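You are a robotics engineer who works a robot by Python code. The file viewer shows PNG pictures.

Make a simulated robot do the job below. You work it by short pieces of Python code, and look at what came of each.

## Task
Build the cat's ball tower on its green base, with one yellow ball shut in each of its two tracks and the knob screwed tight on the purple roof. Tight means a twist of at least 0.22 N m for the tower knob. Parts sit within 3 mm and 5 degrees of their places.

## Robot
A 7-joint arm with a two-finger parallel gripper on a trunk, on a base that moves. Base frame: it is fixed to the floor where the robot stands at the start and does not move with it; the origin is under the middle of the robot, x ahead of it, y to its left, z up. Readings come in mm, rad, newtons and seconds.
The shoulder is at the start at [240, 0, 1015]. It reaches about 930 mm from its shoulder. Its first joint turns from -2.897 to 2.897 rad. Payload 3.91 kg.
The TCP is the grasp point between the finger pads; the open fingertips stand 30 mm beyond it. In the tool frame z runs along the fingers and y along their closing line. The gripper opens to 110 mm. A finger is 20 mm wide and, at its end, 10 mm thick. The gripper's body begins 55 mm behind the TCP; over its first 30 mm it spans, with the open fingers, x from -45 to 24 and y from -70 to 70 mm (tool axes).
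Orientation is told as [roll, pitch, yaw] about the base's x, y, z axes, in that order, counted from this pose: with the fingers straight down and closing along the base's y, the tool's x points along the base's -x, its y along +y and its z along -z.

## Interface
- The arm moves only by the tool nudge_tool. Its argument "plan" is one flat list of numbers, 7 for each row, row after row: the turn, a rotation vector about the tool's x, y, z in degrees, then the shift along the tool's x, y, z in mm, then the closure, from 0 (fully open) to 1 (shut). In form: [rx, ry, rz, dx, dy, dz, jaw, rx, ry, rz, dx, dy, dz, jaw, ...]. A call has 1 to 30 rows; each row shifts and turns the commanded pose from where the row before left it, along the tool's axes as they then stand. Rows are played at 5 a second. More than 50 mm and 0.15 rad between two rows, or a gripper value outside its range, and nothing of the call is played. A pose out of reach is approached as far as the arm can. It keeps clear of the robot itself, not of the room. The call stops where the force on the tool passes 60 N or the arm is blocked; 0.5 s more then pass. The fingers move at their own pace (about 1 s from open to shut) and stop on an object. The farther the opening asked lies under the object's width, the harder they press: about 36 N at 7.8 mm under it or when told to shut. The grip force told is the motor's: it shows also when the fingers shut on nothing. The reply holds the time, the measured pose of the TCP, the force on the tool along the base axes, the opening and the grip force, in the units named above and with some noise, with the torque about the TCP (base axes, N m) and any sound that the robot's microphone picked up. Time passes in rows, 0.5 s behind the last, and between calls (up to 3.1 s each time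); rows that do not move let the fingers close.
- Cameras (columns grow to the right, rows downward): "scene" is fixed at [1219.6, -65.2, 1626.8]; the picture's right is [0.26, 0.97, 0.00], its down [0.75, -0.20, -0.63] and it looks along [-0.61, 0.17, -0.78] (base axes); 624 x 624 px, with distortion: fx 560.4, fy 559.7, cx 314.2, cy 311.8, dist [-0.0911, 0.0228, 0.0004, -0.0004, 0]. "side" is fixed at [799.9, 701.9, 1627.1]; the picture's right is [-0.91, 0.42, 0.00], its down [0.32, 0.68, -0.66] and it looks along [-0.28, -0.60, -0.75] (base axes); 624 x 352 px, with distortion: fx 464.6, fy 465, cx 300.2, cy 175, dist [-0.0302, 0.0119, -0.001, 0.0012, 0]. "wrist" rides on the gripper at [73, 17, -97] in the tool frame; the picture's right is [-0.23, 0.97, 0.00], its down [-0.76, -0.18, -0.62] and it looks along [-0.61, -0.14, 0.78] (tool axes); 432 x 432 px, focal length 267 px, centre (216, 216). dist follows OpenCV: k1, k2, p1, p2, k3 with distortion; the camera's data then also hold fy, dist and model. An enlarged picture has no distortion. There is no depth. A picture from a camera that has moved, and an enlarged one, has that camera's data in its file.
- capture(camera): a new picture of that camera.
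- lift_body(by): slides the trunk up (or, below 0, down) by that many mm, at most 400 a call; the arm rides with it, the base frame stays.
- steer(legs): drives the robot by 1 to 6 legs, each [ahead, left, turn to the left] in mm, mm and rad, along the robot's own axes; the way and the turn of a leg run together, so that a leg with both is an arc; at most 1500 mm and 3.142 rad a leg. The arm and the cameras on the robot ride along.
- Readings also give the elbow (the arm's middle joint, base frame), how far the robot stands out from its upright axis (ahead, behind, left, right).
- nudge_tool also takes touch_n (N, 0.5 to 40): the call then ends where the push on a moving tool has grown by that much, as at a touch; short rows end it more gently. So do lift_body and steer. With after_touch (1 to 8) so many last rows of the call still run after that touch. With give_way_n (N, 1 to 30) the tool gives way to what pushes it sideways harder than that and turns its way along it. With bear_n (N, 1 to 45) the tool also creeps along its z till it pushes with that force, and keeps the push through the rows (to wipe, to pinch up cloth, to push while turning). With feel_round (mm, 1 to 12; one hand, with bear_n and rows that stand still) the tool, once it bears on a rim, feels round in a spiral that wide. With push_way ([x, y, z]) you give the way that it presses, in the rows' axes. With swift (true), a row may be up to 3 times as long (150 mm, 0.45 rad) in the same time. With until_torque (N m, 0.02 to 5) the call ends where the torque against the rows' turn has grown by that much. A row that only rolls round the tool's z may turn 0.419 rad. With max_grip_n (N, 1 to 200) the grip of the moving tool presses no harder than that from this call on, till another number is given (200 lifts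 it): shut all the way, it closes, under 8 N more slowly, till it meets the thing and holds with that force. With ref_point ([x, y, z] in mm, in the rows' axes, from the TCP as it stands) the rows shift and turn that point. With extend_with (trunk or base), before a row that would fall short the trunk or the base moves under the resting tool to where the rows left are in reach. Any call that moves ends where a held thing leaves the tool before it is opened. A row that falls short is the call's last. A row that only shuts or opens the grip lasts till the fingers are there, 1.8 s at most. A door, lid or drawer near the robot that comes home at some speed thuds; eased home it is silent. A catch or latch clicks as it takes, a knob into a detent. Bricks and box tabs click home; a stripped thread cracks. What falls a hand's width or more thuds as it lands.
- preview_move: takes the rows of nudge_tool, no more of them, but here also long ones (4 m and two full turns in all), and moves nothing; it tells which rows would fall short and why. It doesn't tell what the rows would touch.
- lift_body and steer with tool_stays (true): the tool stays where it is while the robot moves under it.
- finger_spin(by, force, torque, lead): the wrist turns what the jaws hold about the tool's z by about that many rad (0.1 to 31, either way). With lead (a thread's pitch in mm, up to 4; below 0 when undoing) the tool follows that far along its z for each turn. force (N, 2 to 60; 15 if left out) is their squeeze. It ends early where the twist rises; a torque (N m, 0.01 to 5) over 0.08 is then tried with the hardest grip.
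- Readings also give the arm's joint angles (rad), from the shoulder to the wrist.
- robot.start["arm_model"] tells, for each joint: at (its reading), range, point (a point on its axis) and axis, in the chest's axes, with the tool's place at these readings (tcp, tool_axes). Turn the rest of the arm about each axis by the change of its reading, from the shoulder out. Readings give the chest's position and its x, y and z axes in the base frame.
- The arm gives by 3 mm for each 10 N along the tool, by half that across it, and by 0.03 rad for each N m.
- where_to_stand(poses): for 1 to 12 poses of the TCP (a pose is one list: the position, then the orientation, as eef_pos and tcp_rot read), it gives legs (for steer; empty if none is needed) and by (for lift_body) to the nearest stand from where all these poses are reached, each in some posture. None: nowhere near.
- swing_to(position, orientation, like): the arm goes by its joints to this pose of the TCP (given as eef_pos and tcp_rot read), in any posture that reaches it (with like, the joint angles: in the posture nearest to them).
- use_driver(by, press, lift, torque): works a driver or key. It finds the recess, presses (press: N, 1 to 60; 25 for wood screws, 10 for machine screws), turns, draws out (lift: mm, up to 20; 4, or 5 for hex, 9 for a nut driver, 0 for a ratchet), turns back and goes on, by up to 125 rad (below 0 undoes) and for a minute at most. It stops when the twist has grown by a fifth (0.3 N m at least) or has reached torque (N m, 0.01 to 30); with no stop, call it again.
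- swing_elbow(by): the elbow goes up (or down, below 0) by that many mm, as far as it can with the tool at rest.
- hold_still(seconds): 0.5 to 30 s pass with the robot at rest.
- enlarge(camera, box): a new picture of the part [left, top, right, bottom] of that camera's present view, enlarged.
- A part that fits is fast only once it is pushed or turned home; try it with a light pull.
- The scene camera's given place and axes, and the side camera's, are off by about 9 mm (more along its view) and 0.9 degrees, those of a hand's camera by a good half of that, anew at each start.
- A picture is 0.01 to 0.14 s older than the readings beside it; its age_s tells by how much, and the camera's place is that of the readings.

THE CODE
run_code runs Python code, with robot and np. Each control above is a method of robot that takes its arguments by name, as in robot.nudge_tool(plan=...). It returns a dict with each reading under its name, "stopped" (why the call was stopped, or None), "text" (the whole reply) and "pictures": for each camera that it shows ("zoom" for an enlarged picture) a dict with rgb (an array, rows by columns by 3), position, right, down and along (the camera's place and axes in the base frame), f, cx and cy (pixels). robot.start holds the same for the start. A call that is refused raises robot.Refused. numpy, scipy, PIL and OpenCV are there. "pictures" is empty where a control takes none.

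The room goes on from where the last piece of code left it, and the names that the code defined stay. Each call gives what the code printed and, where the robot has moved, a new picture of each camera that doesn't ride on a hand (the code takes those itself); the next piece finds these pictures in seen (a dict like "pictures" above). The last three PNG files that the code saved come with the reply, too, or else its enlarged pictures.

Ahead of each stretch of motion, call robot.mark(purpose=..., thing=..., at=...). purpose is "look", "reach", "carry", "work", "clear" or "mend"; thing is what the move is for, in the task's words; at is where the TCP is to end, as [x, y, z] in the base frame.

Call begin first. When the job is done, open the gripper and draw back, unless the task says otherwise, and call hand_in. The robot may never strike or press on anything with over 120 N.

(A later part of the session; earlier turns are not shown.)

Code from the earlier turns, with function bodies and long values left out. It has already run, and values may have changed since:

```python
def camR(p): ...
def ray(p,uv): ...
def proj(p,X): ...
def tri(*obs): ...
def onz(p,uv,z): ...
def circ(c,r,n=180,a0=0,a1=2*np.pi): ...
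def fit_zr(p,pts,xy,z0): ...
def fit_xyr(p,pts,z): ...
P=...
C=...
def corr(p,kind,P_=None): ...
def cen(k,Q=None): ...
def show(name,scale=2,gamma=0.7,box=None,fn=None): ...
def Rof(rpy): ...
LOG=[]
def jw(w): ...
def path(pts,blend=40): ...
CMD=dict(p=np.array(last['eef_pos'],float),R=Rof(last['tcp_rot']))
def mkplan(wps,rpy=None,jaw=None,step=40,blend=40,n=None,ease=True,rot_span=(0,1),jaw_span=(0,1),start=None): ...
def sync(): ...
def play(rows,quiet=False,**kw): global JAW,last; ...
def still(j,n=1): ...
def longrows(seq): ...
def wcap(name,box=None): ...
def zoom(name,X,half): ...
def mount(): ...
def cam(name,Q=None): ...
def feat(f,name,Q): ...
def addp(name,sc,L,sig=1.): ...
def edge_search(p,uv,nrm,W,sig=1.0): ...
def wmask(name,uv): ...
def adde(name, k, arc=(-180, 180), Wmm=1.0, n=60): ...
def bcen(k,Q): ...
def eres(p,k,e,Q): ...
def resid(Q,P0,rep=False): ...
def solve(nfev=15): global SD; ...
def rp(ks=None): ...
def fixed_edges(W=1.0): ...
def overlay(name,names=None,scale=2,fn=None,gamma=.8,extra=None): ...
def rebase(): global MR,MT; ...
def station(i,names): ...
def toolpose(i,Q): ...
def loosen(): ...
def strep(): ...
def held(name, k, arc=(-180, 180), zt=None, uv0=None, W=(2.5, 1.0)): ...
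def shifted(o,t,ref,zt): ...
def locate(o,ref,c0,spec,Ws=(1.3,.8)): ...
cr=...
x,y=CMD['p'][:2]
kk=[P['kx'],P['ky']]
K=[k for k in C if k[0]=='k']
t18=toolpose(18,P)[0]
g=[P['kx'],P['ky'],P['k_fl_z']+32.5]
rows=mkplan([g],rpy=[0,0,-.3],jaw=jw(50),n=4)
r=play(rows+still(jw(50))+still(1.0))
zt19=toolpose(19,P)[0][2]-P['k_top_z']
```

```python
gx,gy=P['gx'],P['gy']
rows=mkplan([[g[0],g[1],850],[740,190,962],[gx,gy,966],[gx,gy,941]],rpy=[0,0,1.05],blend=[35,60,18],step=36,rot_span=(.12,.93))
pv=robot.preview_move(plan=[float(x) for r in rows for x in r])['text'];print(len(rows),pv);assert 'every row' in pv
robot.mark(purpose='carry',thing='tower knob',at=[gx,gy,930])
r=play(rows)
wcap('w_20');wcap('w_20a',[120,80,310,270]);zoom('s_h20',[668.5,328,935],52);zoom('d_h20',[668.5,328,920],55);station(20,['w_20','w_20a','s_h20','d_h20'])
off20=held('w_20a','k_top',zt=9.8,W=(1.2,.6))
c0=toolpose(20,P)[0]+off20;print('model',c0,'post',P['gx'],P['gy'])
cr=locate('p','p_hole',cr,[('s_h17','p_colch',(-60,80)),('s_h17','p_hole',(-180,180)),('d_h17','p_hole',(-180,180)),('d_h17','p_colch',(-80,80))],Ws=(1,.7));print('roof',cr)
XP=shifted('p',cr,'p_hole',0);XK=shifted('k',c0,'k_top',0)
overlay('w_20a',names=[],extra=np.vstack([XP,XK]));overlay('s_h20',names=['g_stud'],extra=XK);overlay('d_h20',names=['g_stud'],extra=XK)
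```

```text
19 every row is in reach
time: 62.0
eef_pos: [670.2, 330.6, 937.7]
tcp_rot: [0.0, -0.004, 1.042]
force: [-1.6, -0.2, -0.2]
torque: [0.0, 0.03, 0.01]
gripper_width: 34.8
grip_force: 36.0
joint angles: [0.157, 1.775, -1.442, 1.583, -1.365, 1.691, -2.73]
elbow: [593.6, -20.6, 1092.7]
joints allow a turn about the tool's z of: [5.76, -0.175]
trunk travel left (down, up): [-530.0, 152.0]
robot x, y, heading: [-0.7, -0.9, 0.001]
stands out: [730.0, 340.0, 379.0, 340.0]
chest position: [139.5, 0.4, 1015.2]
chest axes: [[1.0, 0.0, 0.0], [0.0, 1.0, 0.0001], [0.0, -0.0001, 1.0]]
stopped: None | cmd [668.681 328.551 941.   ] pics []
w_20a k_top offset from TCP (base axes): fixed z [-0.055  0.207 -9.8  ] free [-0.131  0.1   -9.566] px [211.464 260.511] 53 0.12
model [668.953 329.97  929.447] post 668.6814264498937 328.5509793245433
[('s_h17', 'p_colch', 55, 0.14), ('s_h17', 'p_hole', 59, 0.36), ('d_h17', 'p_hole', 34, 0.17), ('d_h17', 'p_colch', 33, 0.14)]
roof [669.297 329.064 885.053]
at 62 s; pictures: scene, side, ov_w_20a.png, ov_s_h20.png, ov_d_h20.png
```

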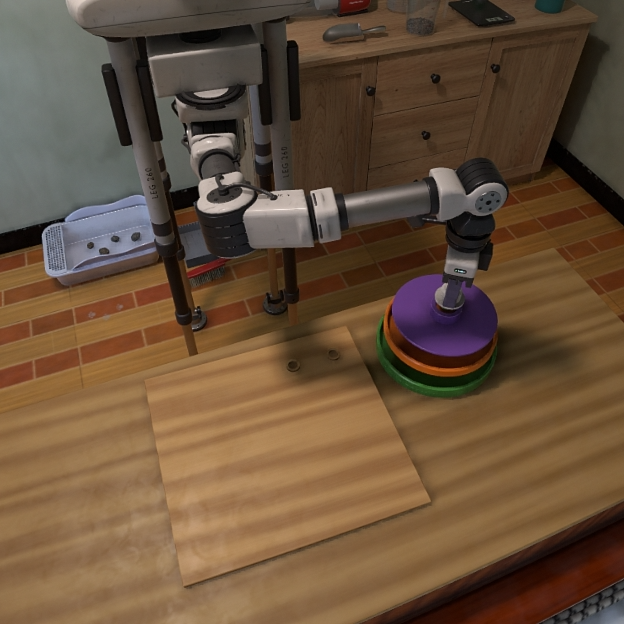

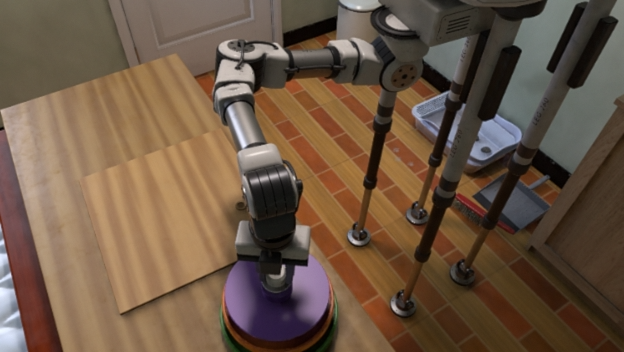

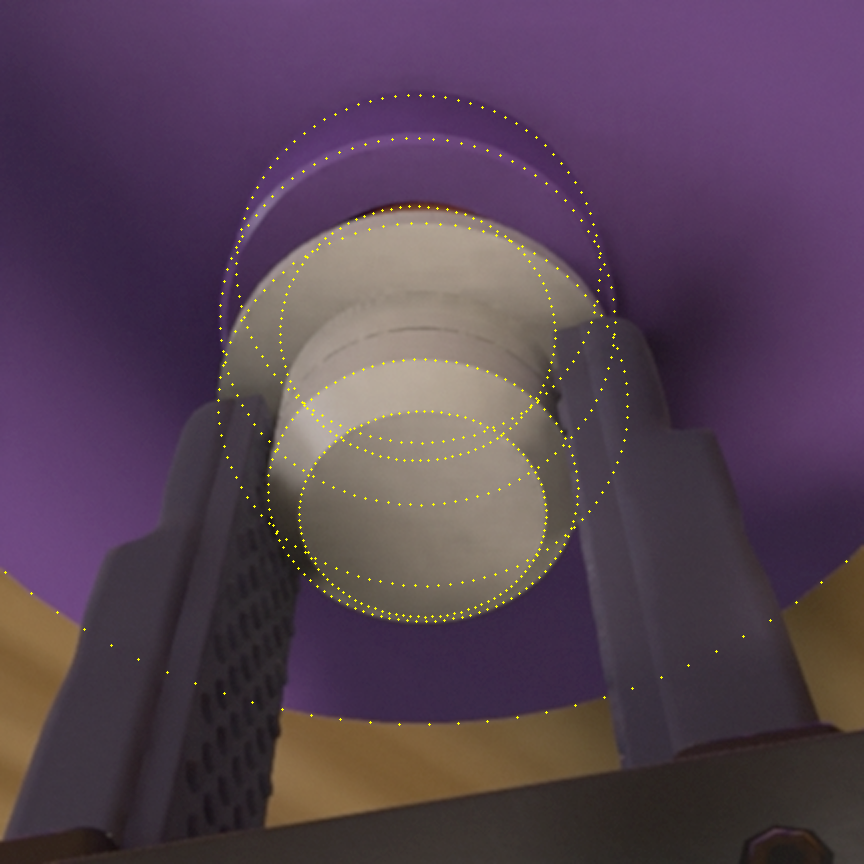

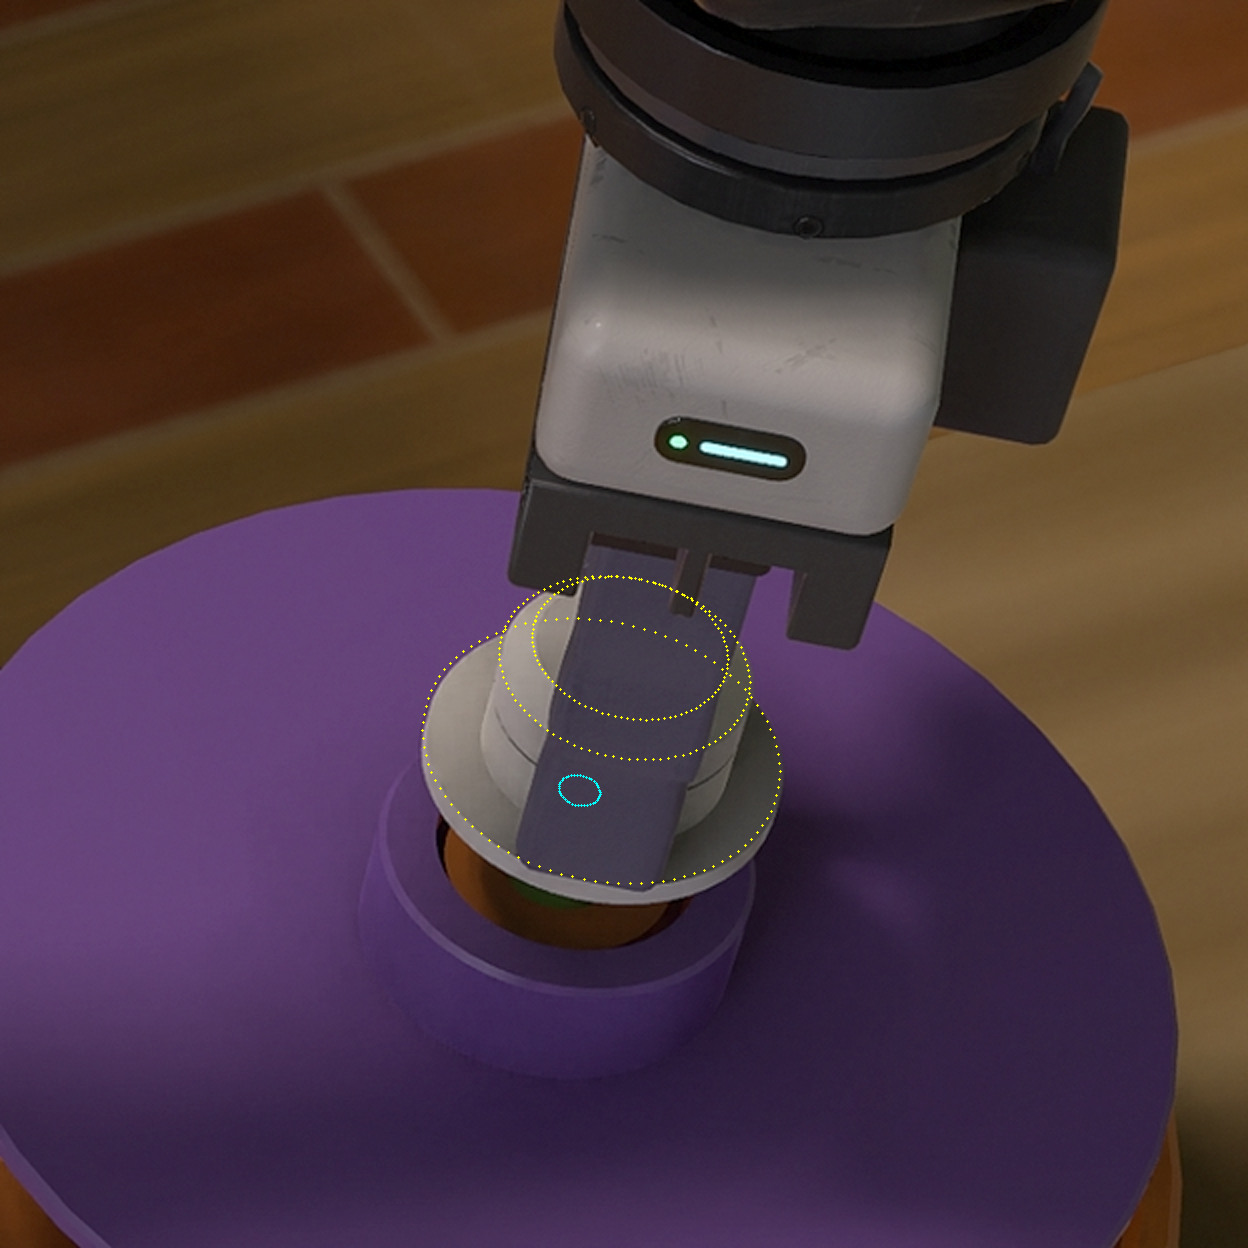

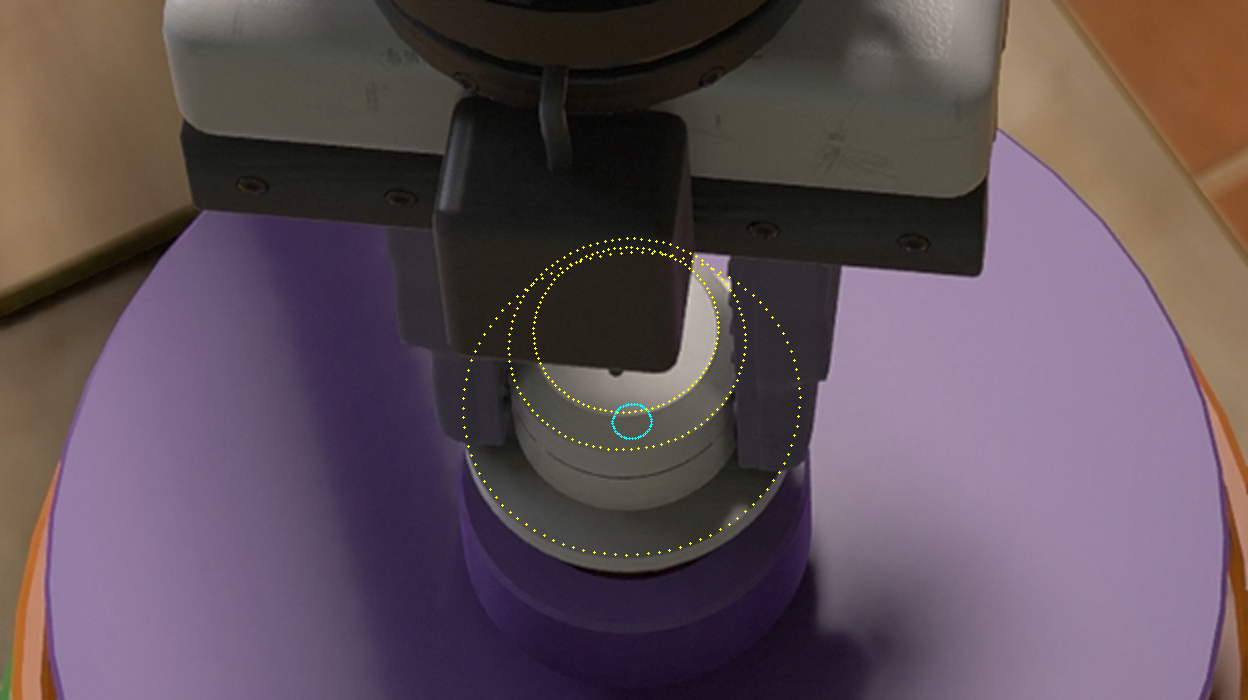

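```python
def knobpos(s,d,c0):
    return locate('k','k_top',c0,[(s,'k_fl',(-140,-35)),(s,'k_fl',(25,120)),(d,'k_fl',(-60,45)),(d,'k_ch',(-70,70)),(d,'k_top',(-60,100))],Ws=(1.2,.6))
ck=knobpos('s_h20','d_h20',c0);print('knob',ck,ck[:2]-[P['gx'],P['gy']])
cw=locate('p','p_hole',cr,[('w_20a','p_colch',(-90,70)),('w_20a','p_disc',(130,230)),('w_20a','p_hole',(-15,15))],Ws=(1.2,.6));print('roof seen from wrist',cw,'-> knob',c0-(cw-cr))
print(locate('g','g_stud',[P['gx'],P['gy'],P['g_stud_z']],[('s_h17','g_stud',(-180,180)),('s_h17','g_postch',(-100,100)),('d_h17','g_stud',(-180,180)),('d_h17','g_postch',(-100,100))],Ws=(.5,.4)))
strep()
```

```text
[('s_h20', 'k_fl', 49, 0.26), ('s_h20', 'k_fl', 52, 0.09), ('d_h20', 'k_fl', 57, 0.26), ('d_h20', 'k_ch', 51, 0.02), ('d_h20', 'k_top', 60, 0.23)]
knob [669.35  330.327 929.257] [0.669 1.776]
[('w_20a', 'p_colch', 33, 0.35), ('w_20a', 'p_disc', 20, 0.12), ('w_20a', 'p_hole', 60, 0.27)]
roof seen from wrist [669.263 330.154 883.815] -> knob [668.987 328.88  930.685]
[('s_h17', 'g_stud', 53, 0.25), ('s_h17', 'g_postch', 56, 0.01), ('d_h17', 'g_stud', 10, 0.2), ('d_h17', 'g_postch', 37, 0.05)]
[668.65  328.584 898.044]
0 [ 261.2  397.3 1049.4] [0. 0. 0.] [ 0.334 -1.01  -1.161] [ 0.119 -0.6   -0.623] [-0.064  0.096 -0.05 ]
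1 [645. 126. 880.] [ 0.6  0.5 -0.2] [ 0.126 -0.392 -1.419] [ 0.009  0.129 -0.526] [-0.035  0.015 -0.164]
2 [642. 131. 809.] [-0.4 -0.8  0. ] [-0.305 -0.762  0.619] [-0.221 -0.121  0.508] [-0.077  0.112 -0.006]
3 [581.5 328.7 840. ] [-0.5 -1.1 -0.9] [-0.054 -0.815 -0.618] [-0.238  0.195 -0.473] [-0.156  0.057  0.041]
4 [581.  328.5 812. ] [ 0.5  0.8 -0.5] [ 0.338 -0.464 -0.532] [ 0.279  0.112 -0.344] [-0.13   0.102  0.02 ]
5 [854.  83. 885.] [-0.1  0.4  0.7] [-1.259 -0.409 -0.054] [-0.218 -0.823  0.703] [-0.005 -0.023  0.09 ]
6 [853.9  84.1 847.5] [-0.9 -0.1 -1.1] [-0.103  0.331  0.332] [-0.334  0.077 -0.256] [-0.026  0.151  0.161]
7 [668.5 328.1 985. ] [ 0.2 -0.8 -1.4] [ 0.484 -0.048 -1.214] [ 0.228 -0.283 -0.871] [-0.041  0.211  0.121]
8 [668.4 328.5 893. ] [-0.2  0.7  0.8] [-0.471  0.699  0.07 ] [-0.128 -0.063  0.457] [-0.016  0.145  0.176]
9 [668.4 328.5 945. ] [ 0.4  0.6 -0.9] [ 0.981  0.815 -0.87 ] [ 0.349  0.43  -1.006] [-0.035  0.143  0.092]
10 [717.168  15.936 808.   ] [-0.668  2.364 -0.2  ] [ 0.614  1.571 -1.125] [ 0.034  0.813 -1.255] [-0.044  0.082  0.113]
11 [591.011 328.551 885.   ] [ 0.789 -2.351 -0.3  ] [-0.237 -2.072  0.89 ] [ 0.525 -1.357  0.007] [0.003 0.155 0.093]
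12 [591.011 328.551 856.   ] [-0.311 -1.451 -0.5  ] [-0.114  0.812  0.018] [-0.142 -0.213 -0.161] [ 0.079  0.084 -0.006]
13 [ 701.229 -113.428  838.   ] [-1.329  0.628 -1.3  ] [-0.542 -0.441 -1.419] [-0.649  0.619 -0.951] [-0.16  -0.054 -0.313]
14 [ 701.281 -113.799  804.321] [-0.581  0.699  0.779] [ 0.298  0.097 -0.015] [-0.094  0.265  0.255] [ 0.059 -0.038 -0.11 ]
15 [668.231 328.448 927.   ] [-0.931 -1.248  0.2  ] [-0.669 -0.662  0.155] [-0.533 -0.637  0.118] [ 0.094 -0.064 -0.123]
16 [668.781 328.798 896.5  ] [1.619 0.102 1.2  ] [ 0.336 -0.468  1.43 ] [ 0.651 -0.122  0.877] [ 0.106 -0.057 -0.16 ]
17 [668.281 328.498 945.   ] [ 0.619 -0.198  1.7  ] [-0.065 -1.106  1.502] [ 0.063 -0.28   0.989] [ 0.077 -0.114 -0.17 ]
18 [ 900.424 -121.665  840.   ] [ 0.076 -2.435  0.9  ] [ 0.721 -1.575  0.106] [ 0.075 -1.356  1.039] [  0.314   0.044 -16.943]
19 [ 900.522 -121.67   804.211] [-0.322 -0.63  -1.611] [-0.009 -0.18  -0.666] [-0.11  -0.27  -0.759] [ -0.124  -0.137 -17.477]
20 [668.681 328.551 941.   ] [ 1.519  2.049 -3.3  ] [-0.538  1.586 -1.96 ] [ 0.327  1.212 -1.753] [ 0.12  -0.185 59.61 ]
at 62 s; pictures: none, as the robot has not moved
```

```python
CMD['p']=np.array([ck[0]-.05,ck[1]-.1,ck[2]+9.8]);CMD['R']=Rof([.0005,-.003,1.044])
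gx,gy=P['gx'],P['gy']
robot.mark(purpose='carry',thing='tower knob',at=[gx,gy,930])
r1=mkplan([[gx,gy,937]],rpy=[0,0,1.044],n=1)
rows=r1+[[0,0,0,0,0,1.5,1.0] for _ in range(10)]
r=play(rows,touch_n=4)
wcap('w_21');wcap('w_21a',[120,80,310,270]);zoom('s_h21',[668.5,328,935],52);zoom('d_h21',[668.5,328,920],55);station(21,['w_21','w_21a','s_h21','d_h21'])
off21=held('w_21a','k_top',zt=9.8,W=(1.2,.6))
c0=toolpose(21,P)[0]+off21;print('model',c0)
ck=knobpos('s_h21','d_h21',c0);print('knob',ck,ck[:2]-[P['gx'],P['gy']]);XK=shifted('k',ck,'k_top',0)
overlay('s_h21',names=['g_stud'],extra=XK);overlay('d_h21',names=['g_stud'],extra=XK)
```

```text
time: 64.8
eef_pos: [669.1, 329.1, 926.0]
tcp_rot: [-0.002, 0.006, 1.052]
force: [-1.2, -0.1, 0.5]
torque: [0.02, 0.0, 0.0]
gripper_width: 34.8
grip_force: 35.9
joint angles: [0.159, 1.759, -1.459, 1.595, -1.377, 1.682, -2.735]
elbow: [593.6, -20.4, 1088.0]
joints allow a turn about the tool's z of: [5.76, -0.175]
trunk travel left (down, up): [-530.0, 152.0]
robot x, y, heading: [-0.7, -0.9, 0.001]
stands out: [730.0, 340.0, 378.0, 340.0]
chest position: [139.5, 0.5, 1015.1]
chest axes: [[1.0, 0.0, 0.0], [0.0, 1.0, 0.0], [0.0, 0.0, 1.0]]
stopped in row 11: the force on the tool changed by as much as was asked; the commanded pose now lies on the row's line, as far along as the tool got
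stopped: stopped in row 11: the force on the tool changed by as much as was asked; the commanded pose now lies on the row's line, as far along as the tool got | cmd [668.681 328.551 922.   ] pics []
w_21a k_top offset from TCP (base axes): fixed z [-0.22  -0.041 -9.8  ] free [-0.251 -0.084 -9.707] px [211.291 260.06 ] 55 0.11
model [668.204 328.799 916.088]
[('s_h21', 'k_fl', 50, 0.29), ('s_h21', 'k_fl', 51, 0.24), ('d_h21', 'k_fl', 58, 0.22), ('d_h21', 'k_ch', 52, 0.03), ('d_h21', 'k_top', 60, 0.03)]
knob [668.742 328.45  916.143] [ 0.061 -0.101]
at 65 s; pictures: scene, side, ov_s_h21.png, ov_d_h21.png
```

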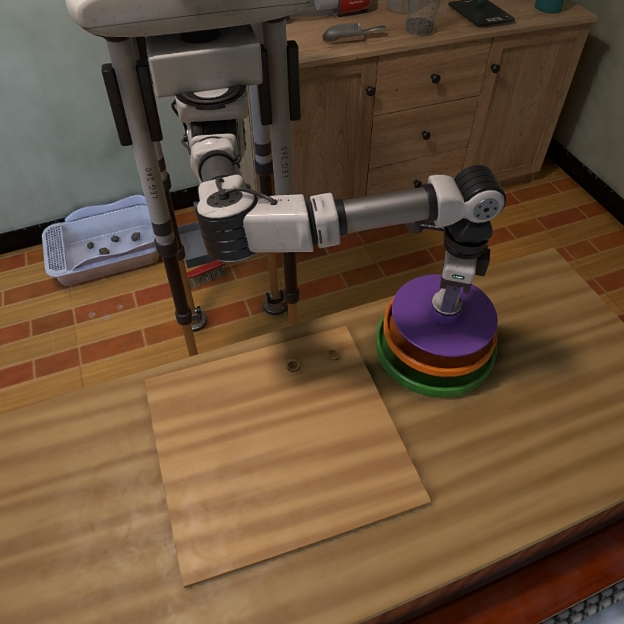

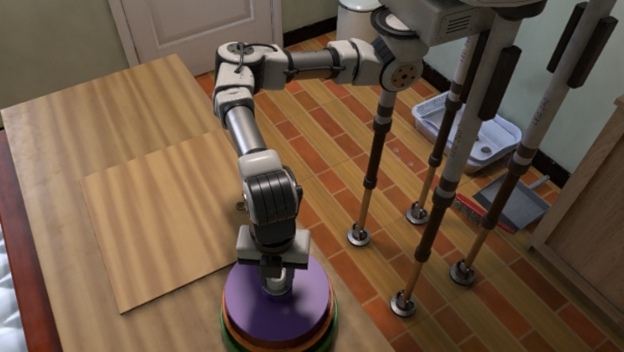

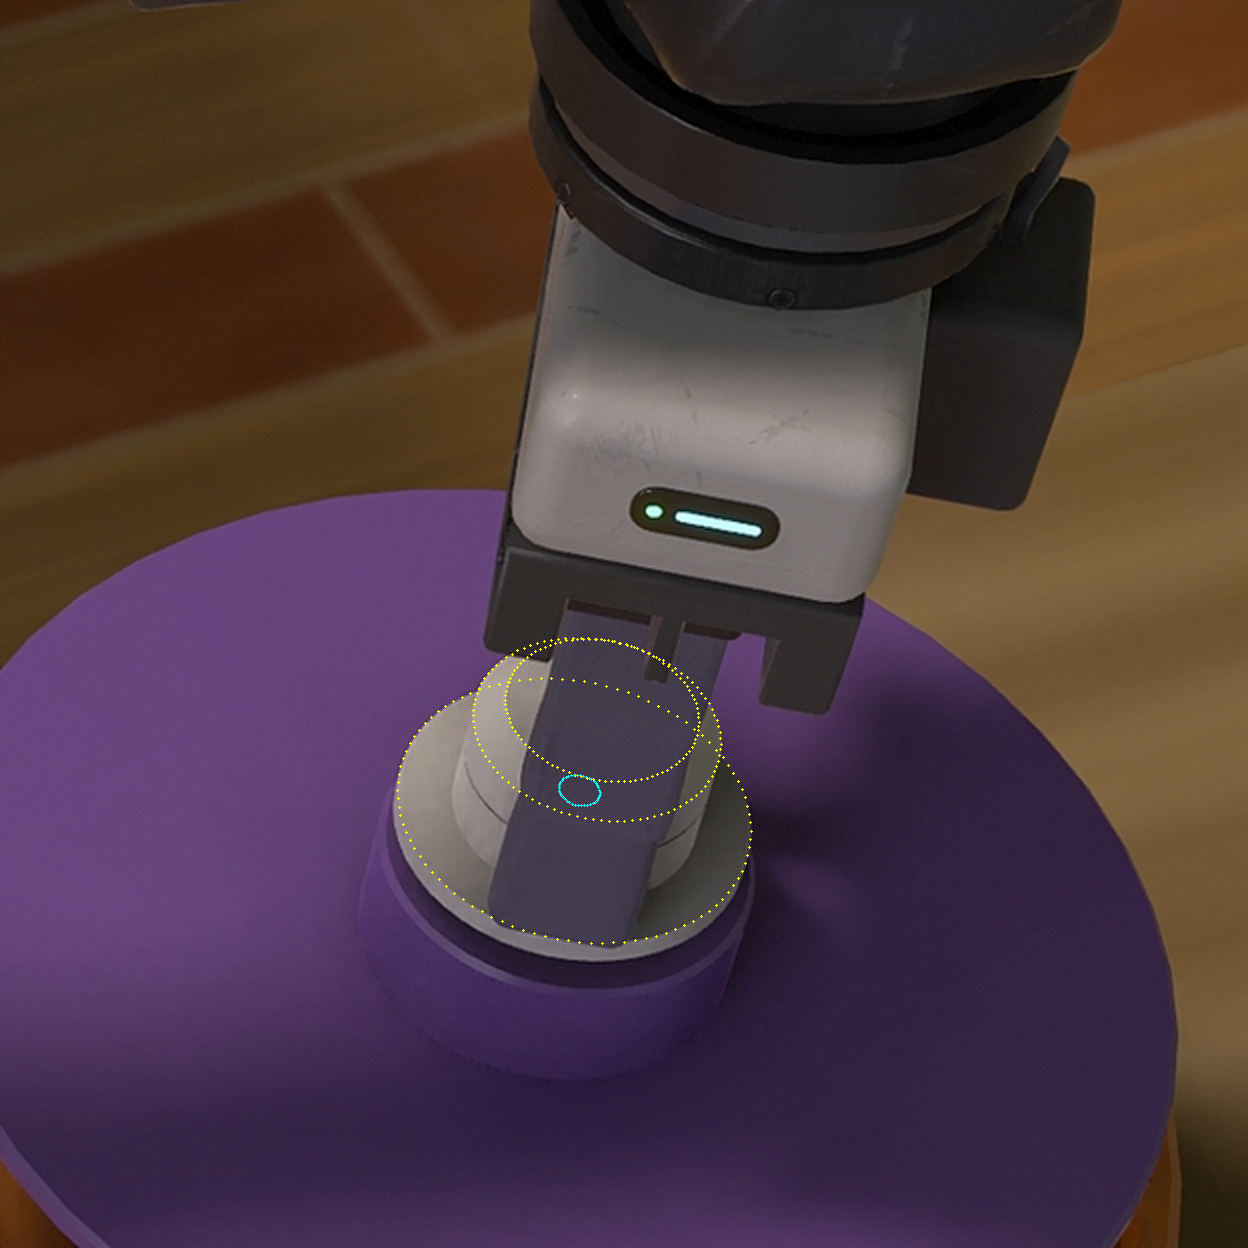

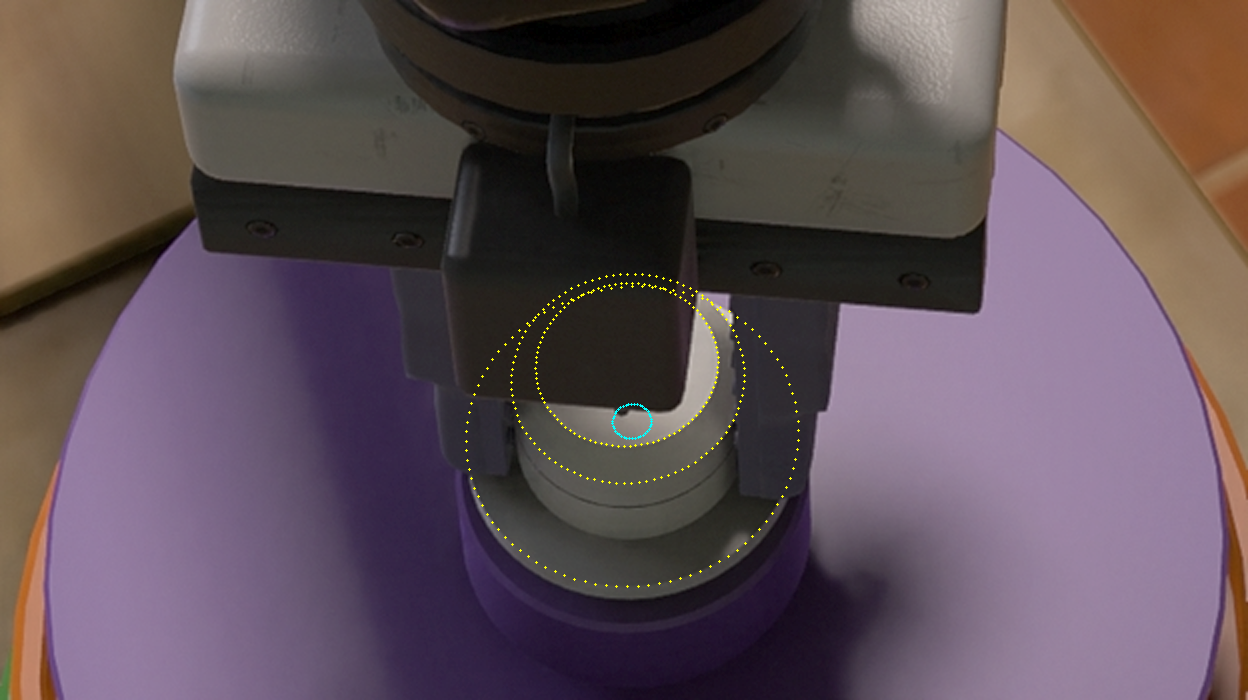

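```python
def turnrows(total,jaw,mx=0.40,dz=0.):
    n=int(np.ceil(abs(total)/mx+1.0));w=np.ones(n)
    if n>2: w[0]=w[-1]=.5
    w/=w.sum();return [[0,0,np.degrees(total*a),0,0,dz*a,jaw] for a in w]
rows=turnrows(5.6,1.0)
pv=robot.preview_move(plan=[float(x) for r in rows for x in r])['text'];print(len(rows),pv);assert 'every row' in pv
robot.mark(purpose='work',thing='tower knob',at=[gx,gy,921])
r=play(rows,bear_n=4,until_torque=0.2)
def look(i):
    wcap(f'w_{i}');wcap(f'w_{i}a',[120,80,310,270]);zoom(f's_h{i}',[668.5,328,935],52);zoom(f'd_h{i}',[668.5,328,920],55);sync();station(i,[f'w_{i}',f'w_{i}a',f's_h{i}',f'd_h{i}'])
look(22)
off=held('w_22a','k_top',zt=9.8,W=(1.5,.6))
c0=toolpose(22,P)[0]+off;print('model',c0)
ck=knobpos('s_h22','d_h22',[gx,gy,c0[2]]);print('knob',ck,ck[:2]-[P['gx'],P['gy']]);XK=shifted('k',ck,'k_top',0)
overlay('s_h22',names=['g_stud'],extra=XK);overlay('d_h22',names=['g_stud'],extra=XK);show('w_22a')
```

```text
15 every row is in reach
time: 68.6
eef_pos: [668.6, 328.9, 926.2]
tcp_rot: [-0.001, 0.001, 1.725]
force: [0.5, -0.9, 5.0]
torque: [-0.03, 0.01, 0.06]
gripper_width: 34.8
grip_force: 35.9
joint angles: [0.11, 2.182, -1.904, 1.599, -0.941, 1.285, 2.705]
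elbow: [542.6, -3.4, 1213.1]
joints allow a turn about the tool's z of: [0.175, -5.76]
trunk travel left (down, up): [-530.0, 152.0]
robot x, y, heading: [-0.7, -0.9, 0.001]
stands out: [728.0, 340.0, 375.0, 340.0]
chest position: [139.3, 0.4, 1015.2]
chest axes: [[1.0, 0.0, 0.0003], [0.0, 1.0, 0.0002], [-0.0003, -0.0002, 1.0]]
stopped: None | cmd [669.1 329.1 926. ] pics []
w_22a k_top offset from TCP (base axes): fixed z [-0.251 -0.122 -9.8  ] free [-0.25  -0.098 -9.843] px [211.474 260.26 ] 55 0.08
model [667.895 328.446 916.21 ]
[('s_h22', 'k_fl', 47, 0.22), ('s_h22', 'k_fl', 10, 0.5), ('d_h22', 'k_fl', 51, 0.04), ('d_h22', 'k_ch', 45, 0.04), ('d_h22', 'k_top', 39, 0.22)]
knob [668.789 328.441 915.126] [ 0.107 -0.11 ]
at 69 s; pictures: scene, side, ov_s_h22.png, ov_d_h22.png, sh_w_22a.png
```

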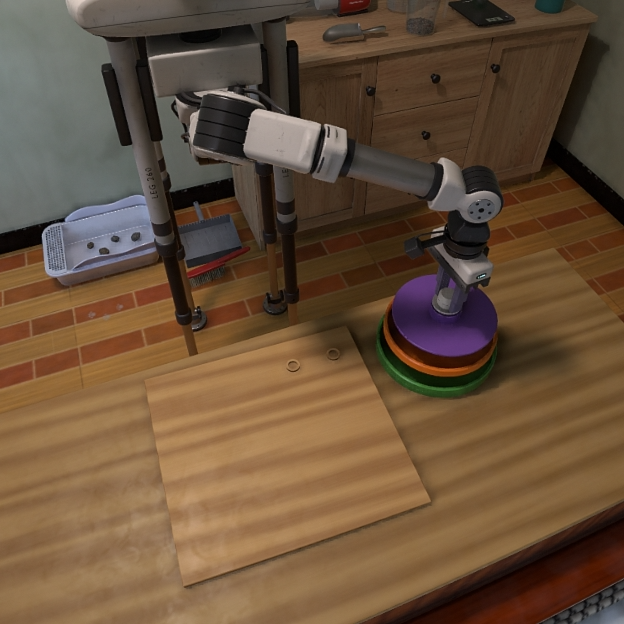

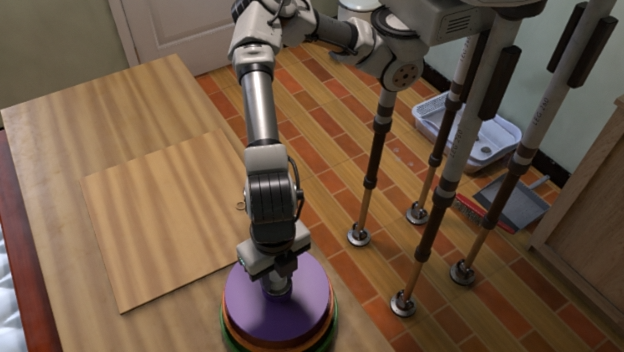

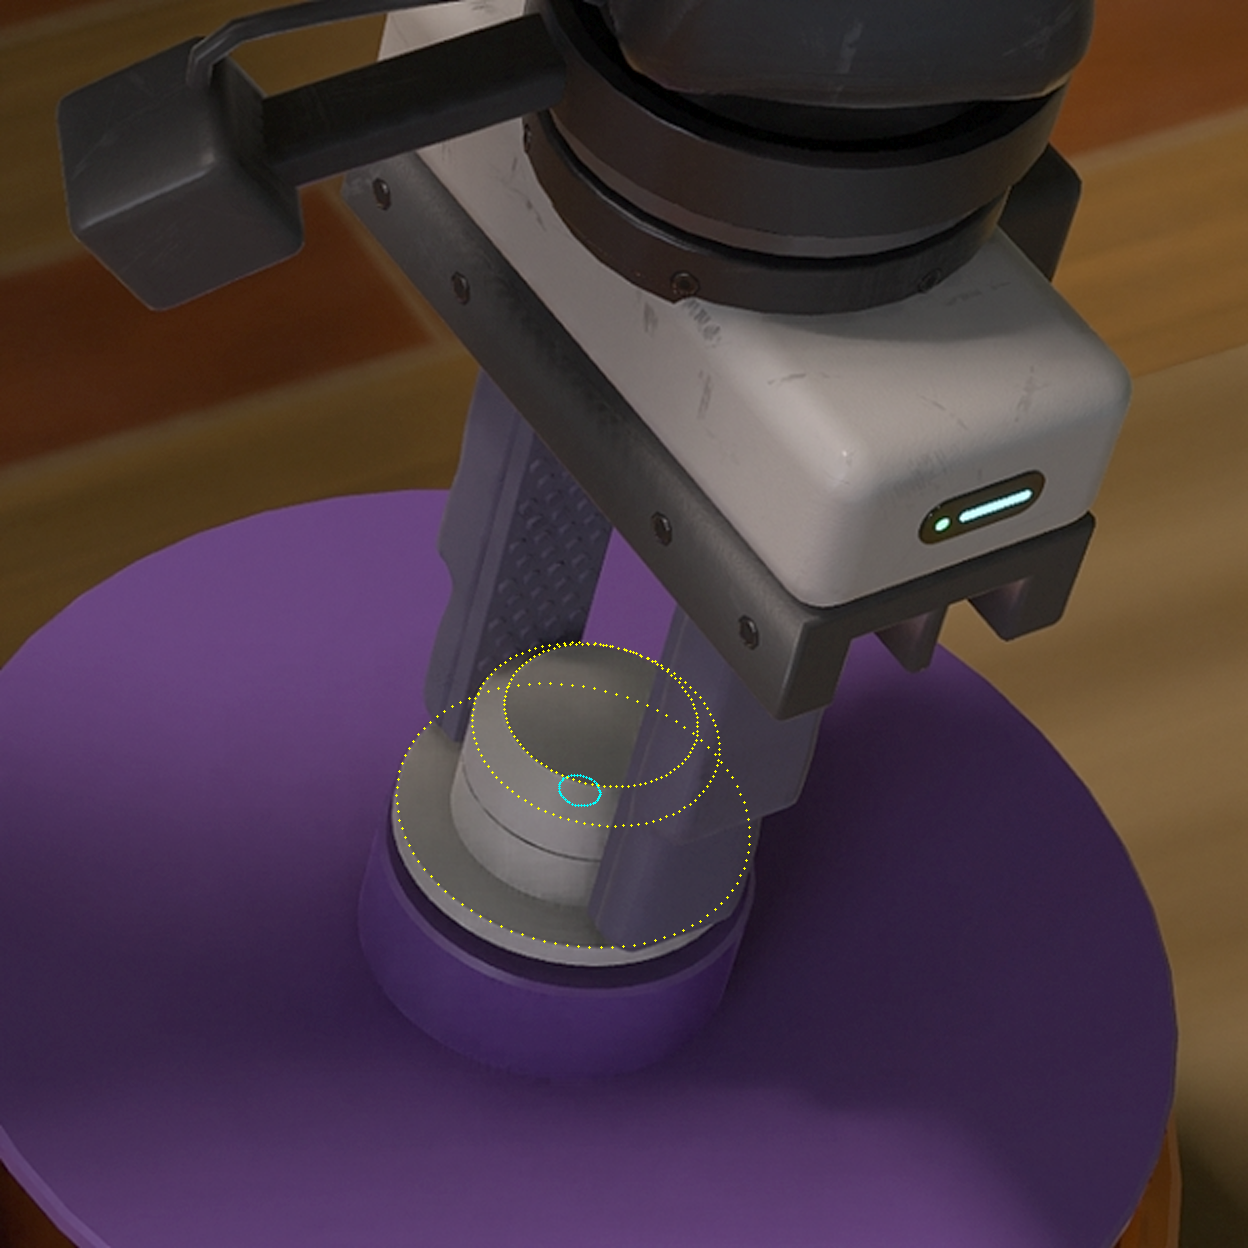

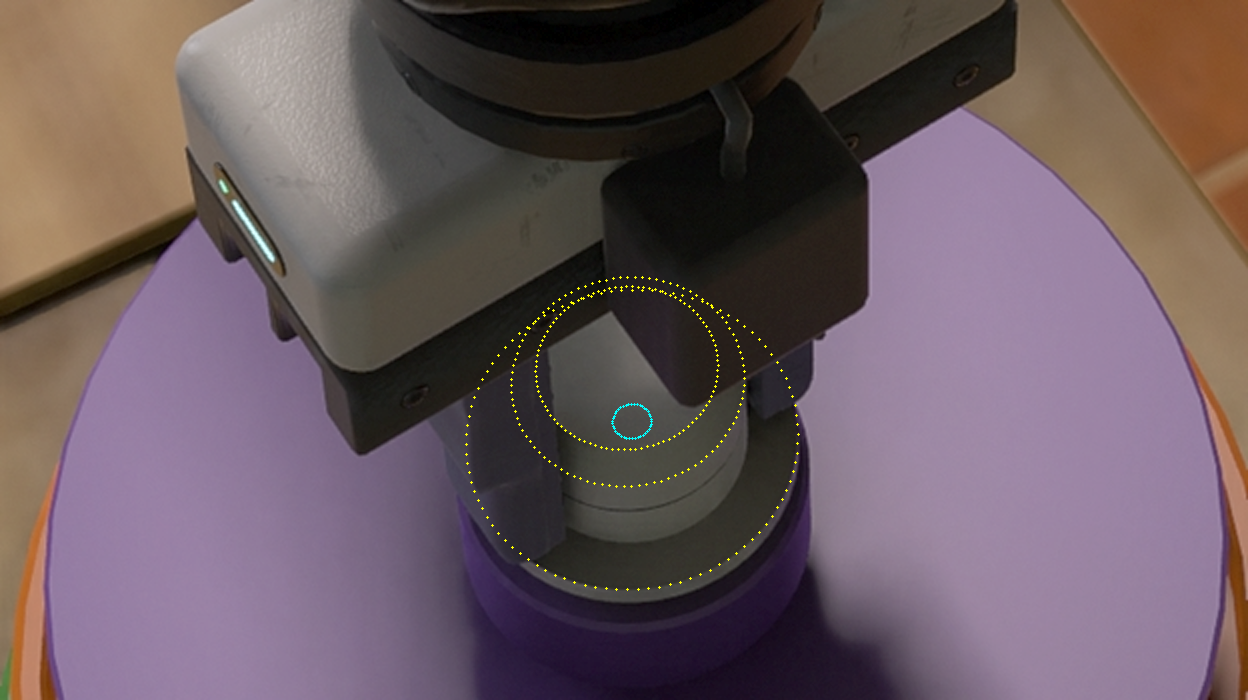

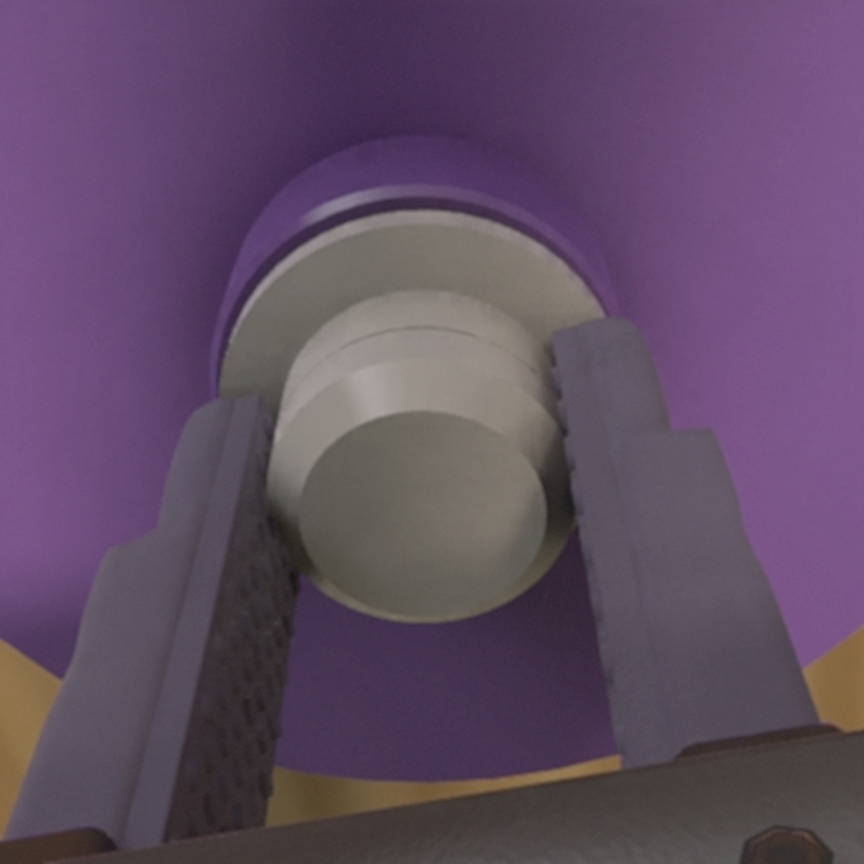

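```python
robot.mark(purpose='work',thing='tower knob',at=[gx,gy,922])
r=play([[0,0,0,0,0,-2.4,1.0]])
assert r['force'][2]<1.5
r=robot.finger_spin(by=26,force=15,torque=0.33,lead=1.25);last=r;LOG.append(r);print(r['text'],r['stopped'])
look(23)
ck=knobpos('s_h23','d_h23',[gx,gy,911.5]);print('knob',ck,ck[:2]-[P['gx'],P['gy']]);XK=shifted('k',ck,'k_top',0)
overlay('s_h23',names=['g_stud'],extra=XK);overlay('d_h23',names=['g_stud'],extra=XK);show('w_23a')
```

```text
time: 69.2
eef_pos: [668.6, 328.9, 926.2]
tcp_rot: [0.001, 0.003, 1.727]
force: [-2.6, 0.7, -1.7]
torque: [-0.01, -0.05, 0.0]
gripper_width: 34.8
grip_force: 36.0
joint angles: [0.12, 2.161, -1.876, 1.597, -0.965, 1.306, 2.716]
elbow: [550.9, -3.3, 1209.2]
joints allow a turn about the tool's z of: [0.175, -5.76]
trunk travel left (down, up): [-530.0, 152.0]
robot x, y, heading: [-0.7, -0.9, 0.001]
stands out: [728.0, 340.0, 375.0, 340.0]
chest position: [140.6, 0.1, 1014.4]
chest axes: [[1.0, 0.0002, 0.0], [-0.0002, 1.0, -0.0001], [0.0, 0.0001, 1.0]]
stopped: None | cmd [668.597 328.902 928.6  ] pics []
time: 127.3
eef_pos: [669.3, 327.9, 922.2]
tcp_rot: [0.005, -0.005, -1.266]
force: [0.1, 0.7, -0.3]
mean force: [0.06, 0.19, 0.12]
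torque: [0.0, 0.04, -0.05]
gripper_width: 54.2
grip_force: 0.1
joint angles: [0.168, 1.819, -1.525, 1.604, -1.326, 1.611, -0.428]
elbow: [593.0, -24.7, 1105.3]
trunk travel left (down, up): [-530.0, 152.0]
robot x, y, heading: [-0.7, -0.9, 0.001]
stands out: [729.0, 340.0, 429.0, 340.0]
chest position: [141.2, -0.1, 1014.8]
chest axes: [[1.0, 0.0, 0.0], [0.0, 1.0, 0.0], [0.0, 0.0, 1.0]]
fingers rolled: 19.74
strokes: 9
stopped: the twist at the wrist rose to the torque asked for the twist at the wrist rose to the torque asked for
[('s_h23', 'k_fl', 47, 0.26), ('s_h23', 'k_fl', 15, 0.26), ('d_h23', 'k_fl', 46, 0.02), ('d_h23', 'k_ch', 54, 0.02), ('d_h23', 'k_top', 55, 0.23)]
knob [668.768 328.404 911.163] [ 0.086 -0.147]
at 127 s; pictures: scene, side, ov_s_h23.png, ov_d_h23.png, sh_w_23a.png
```

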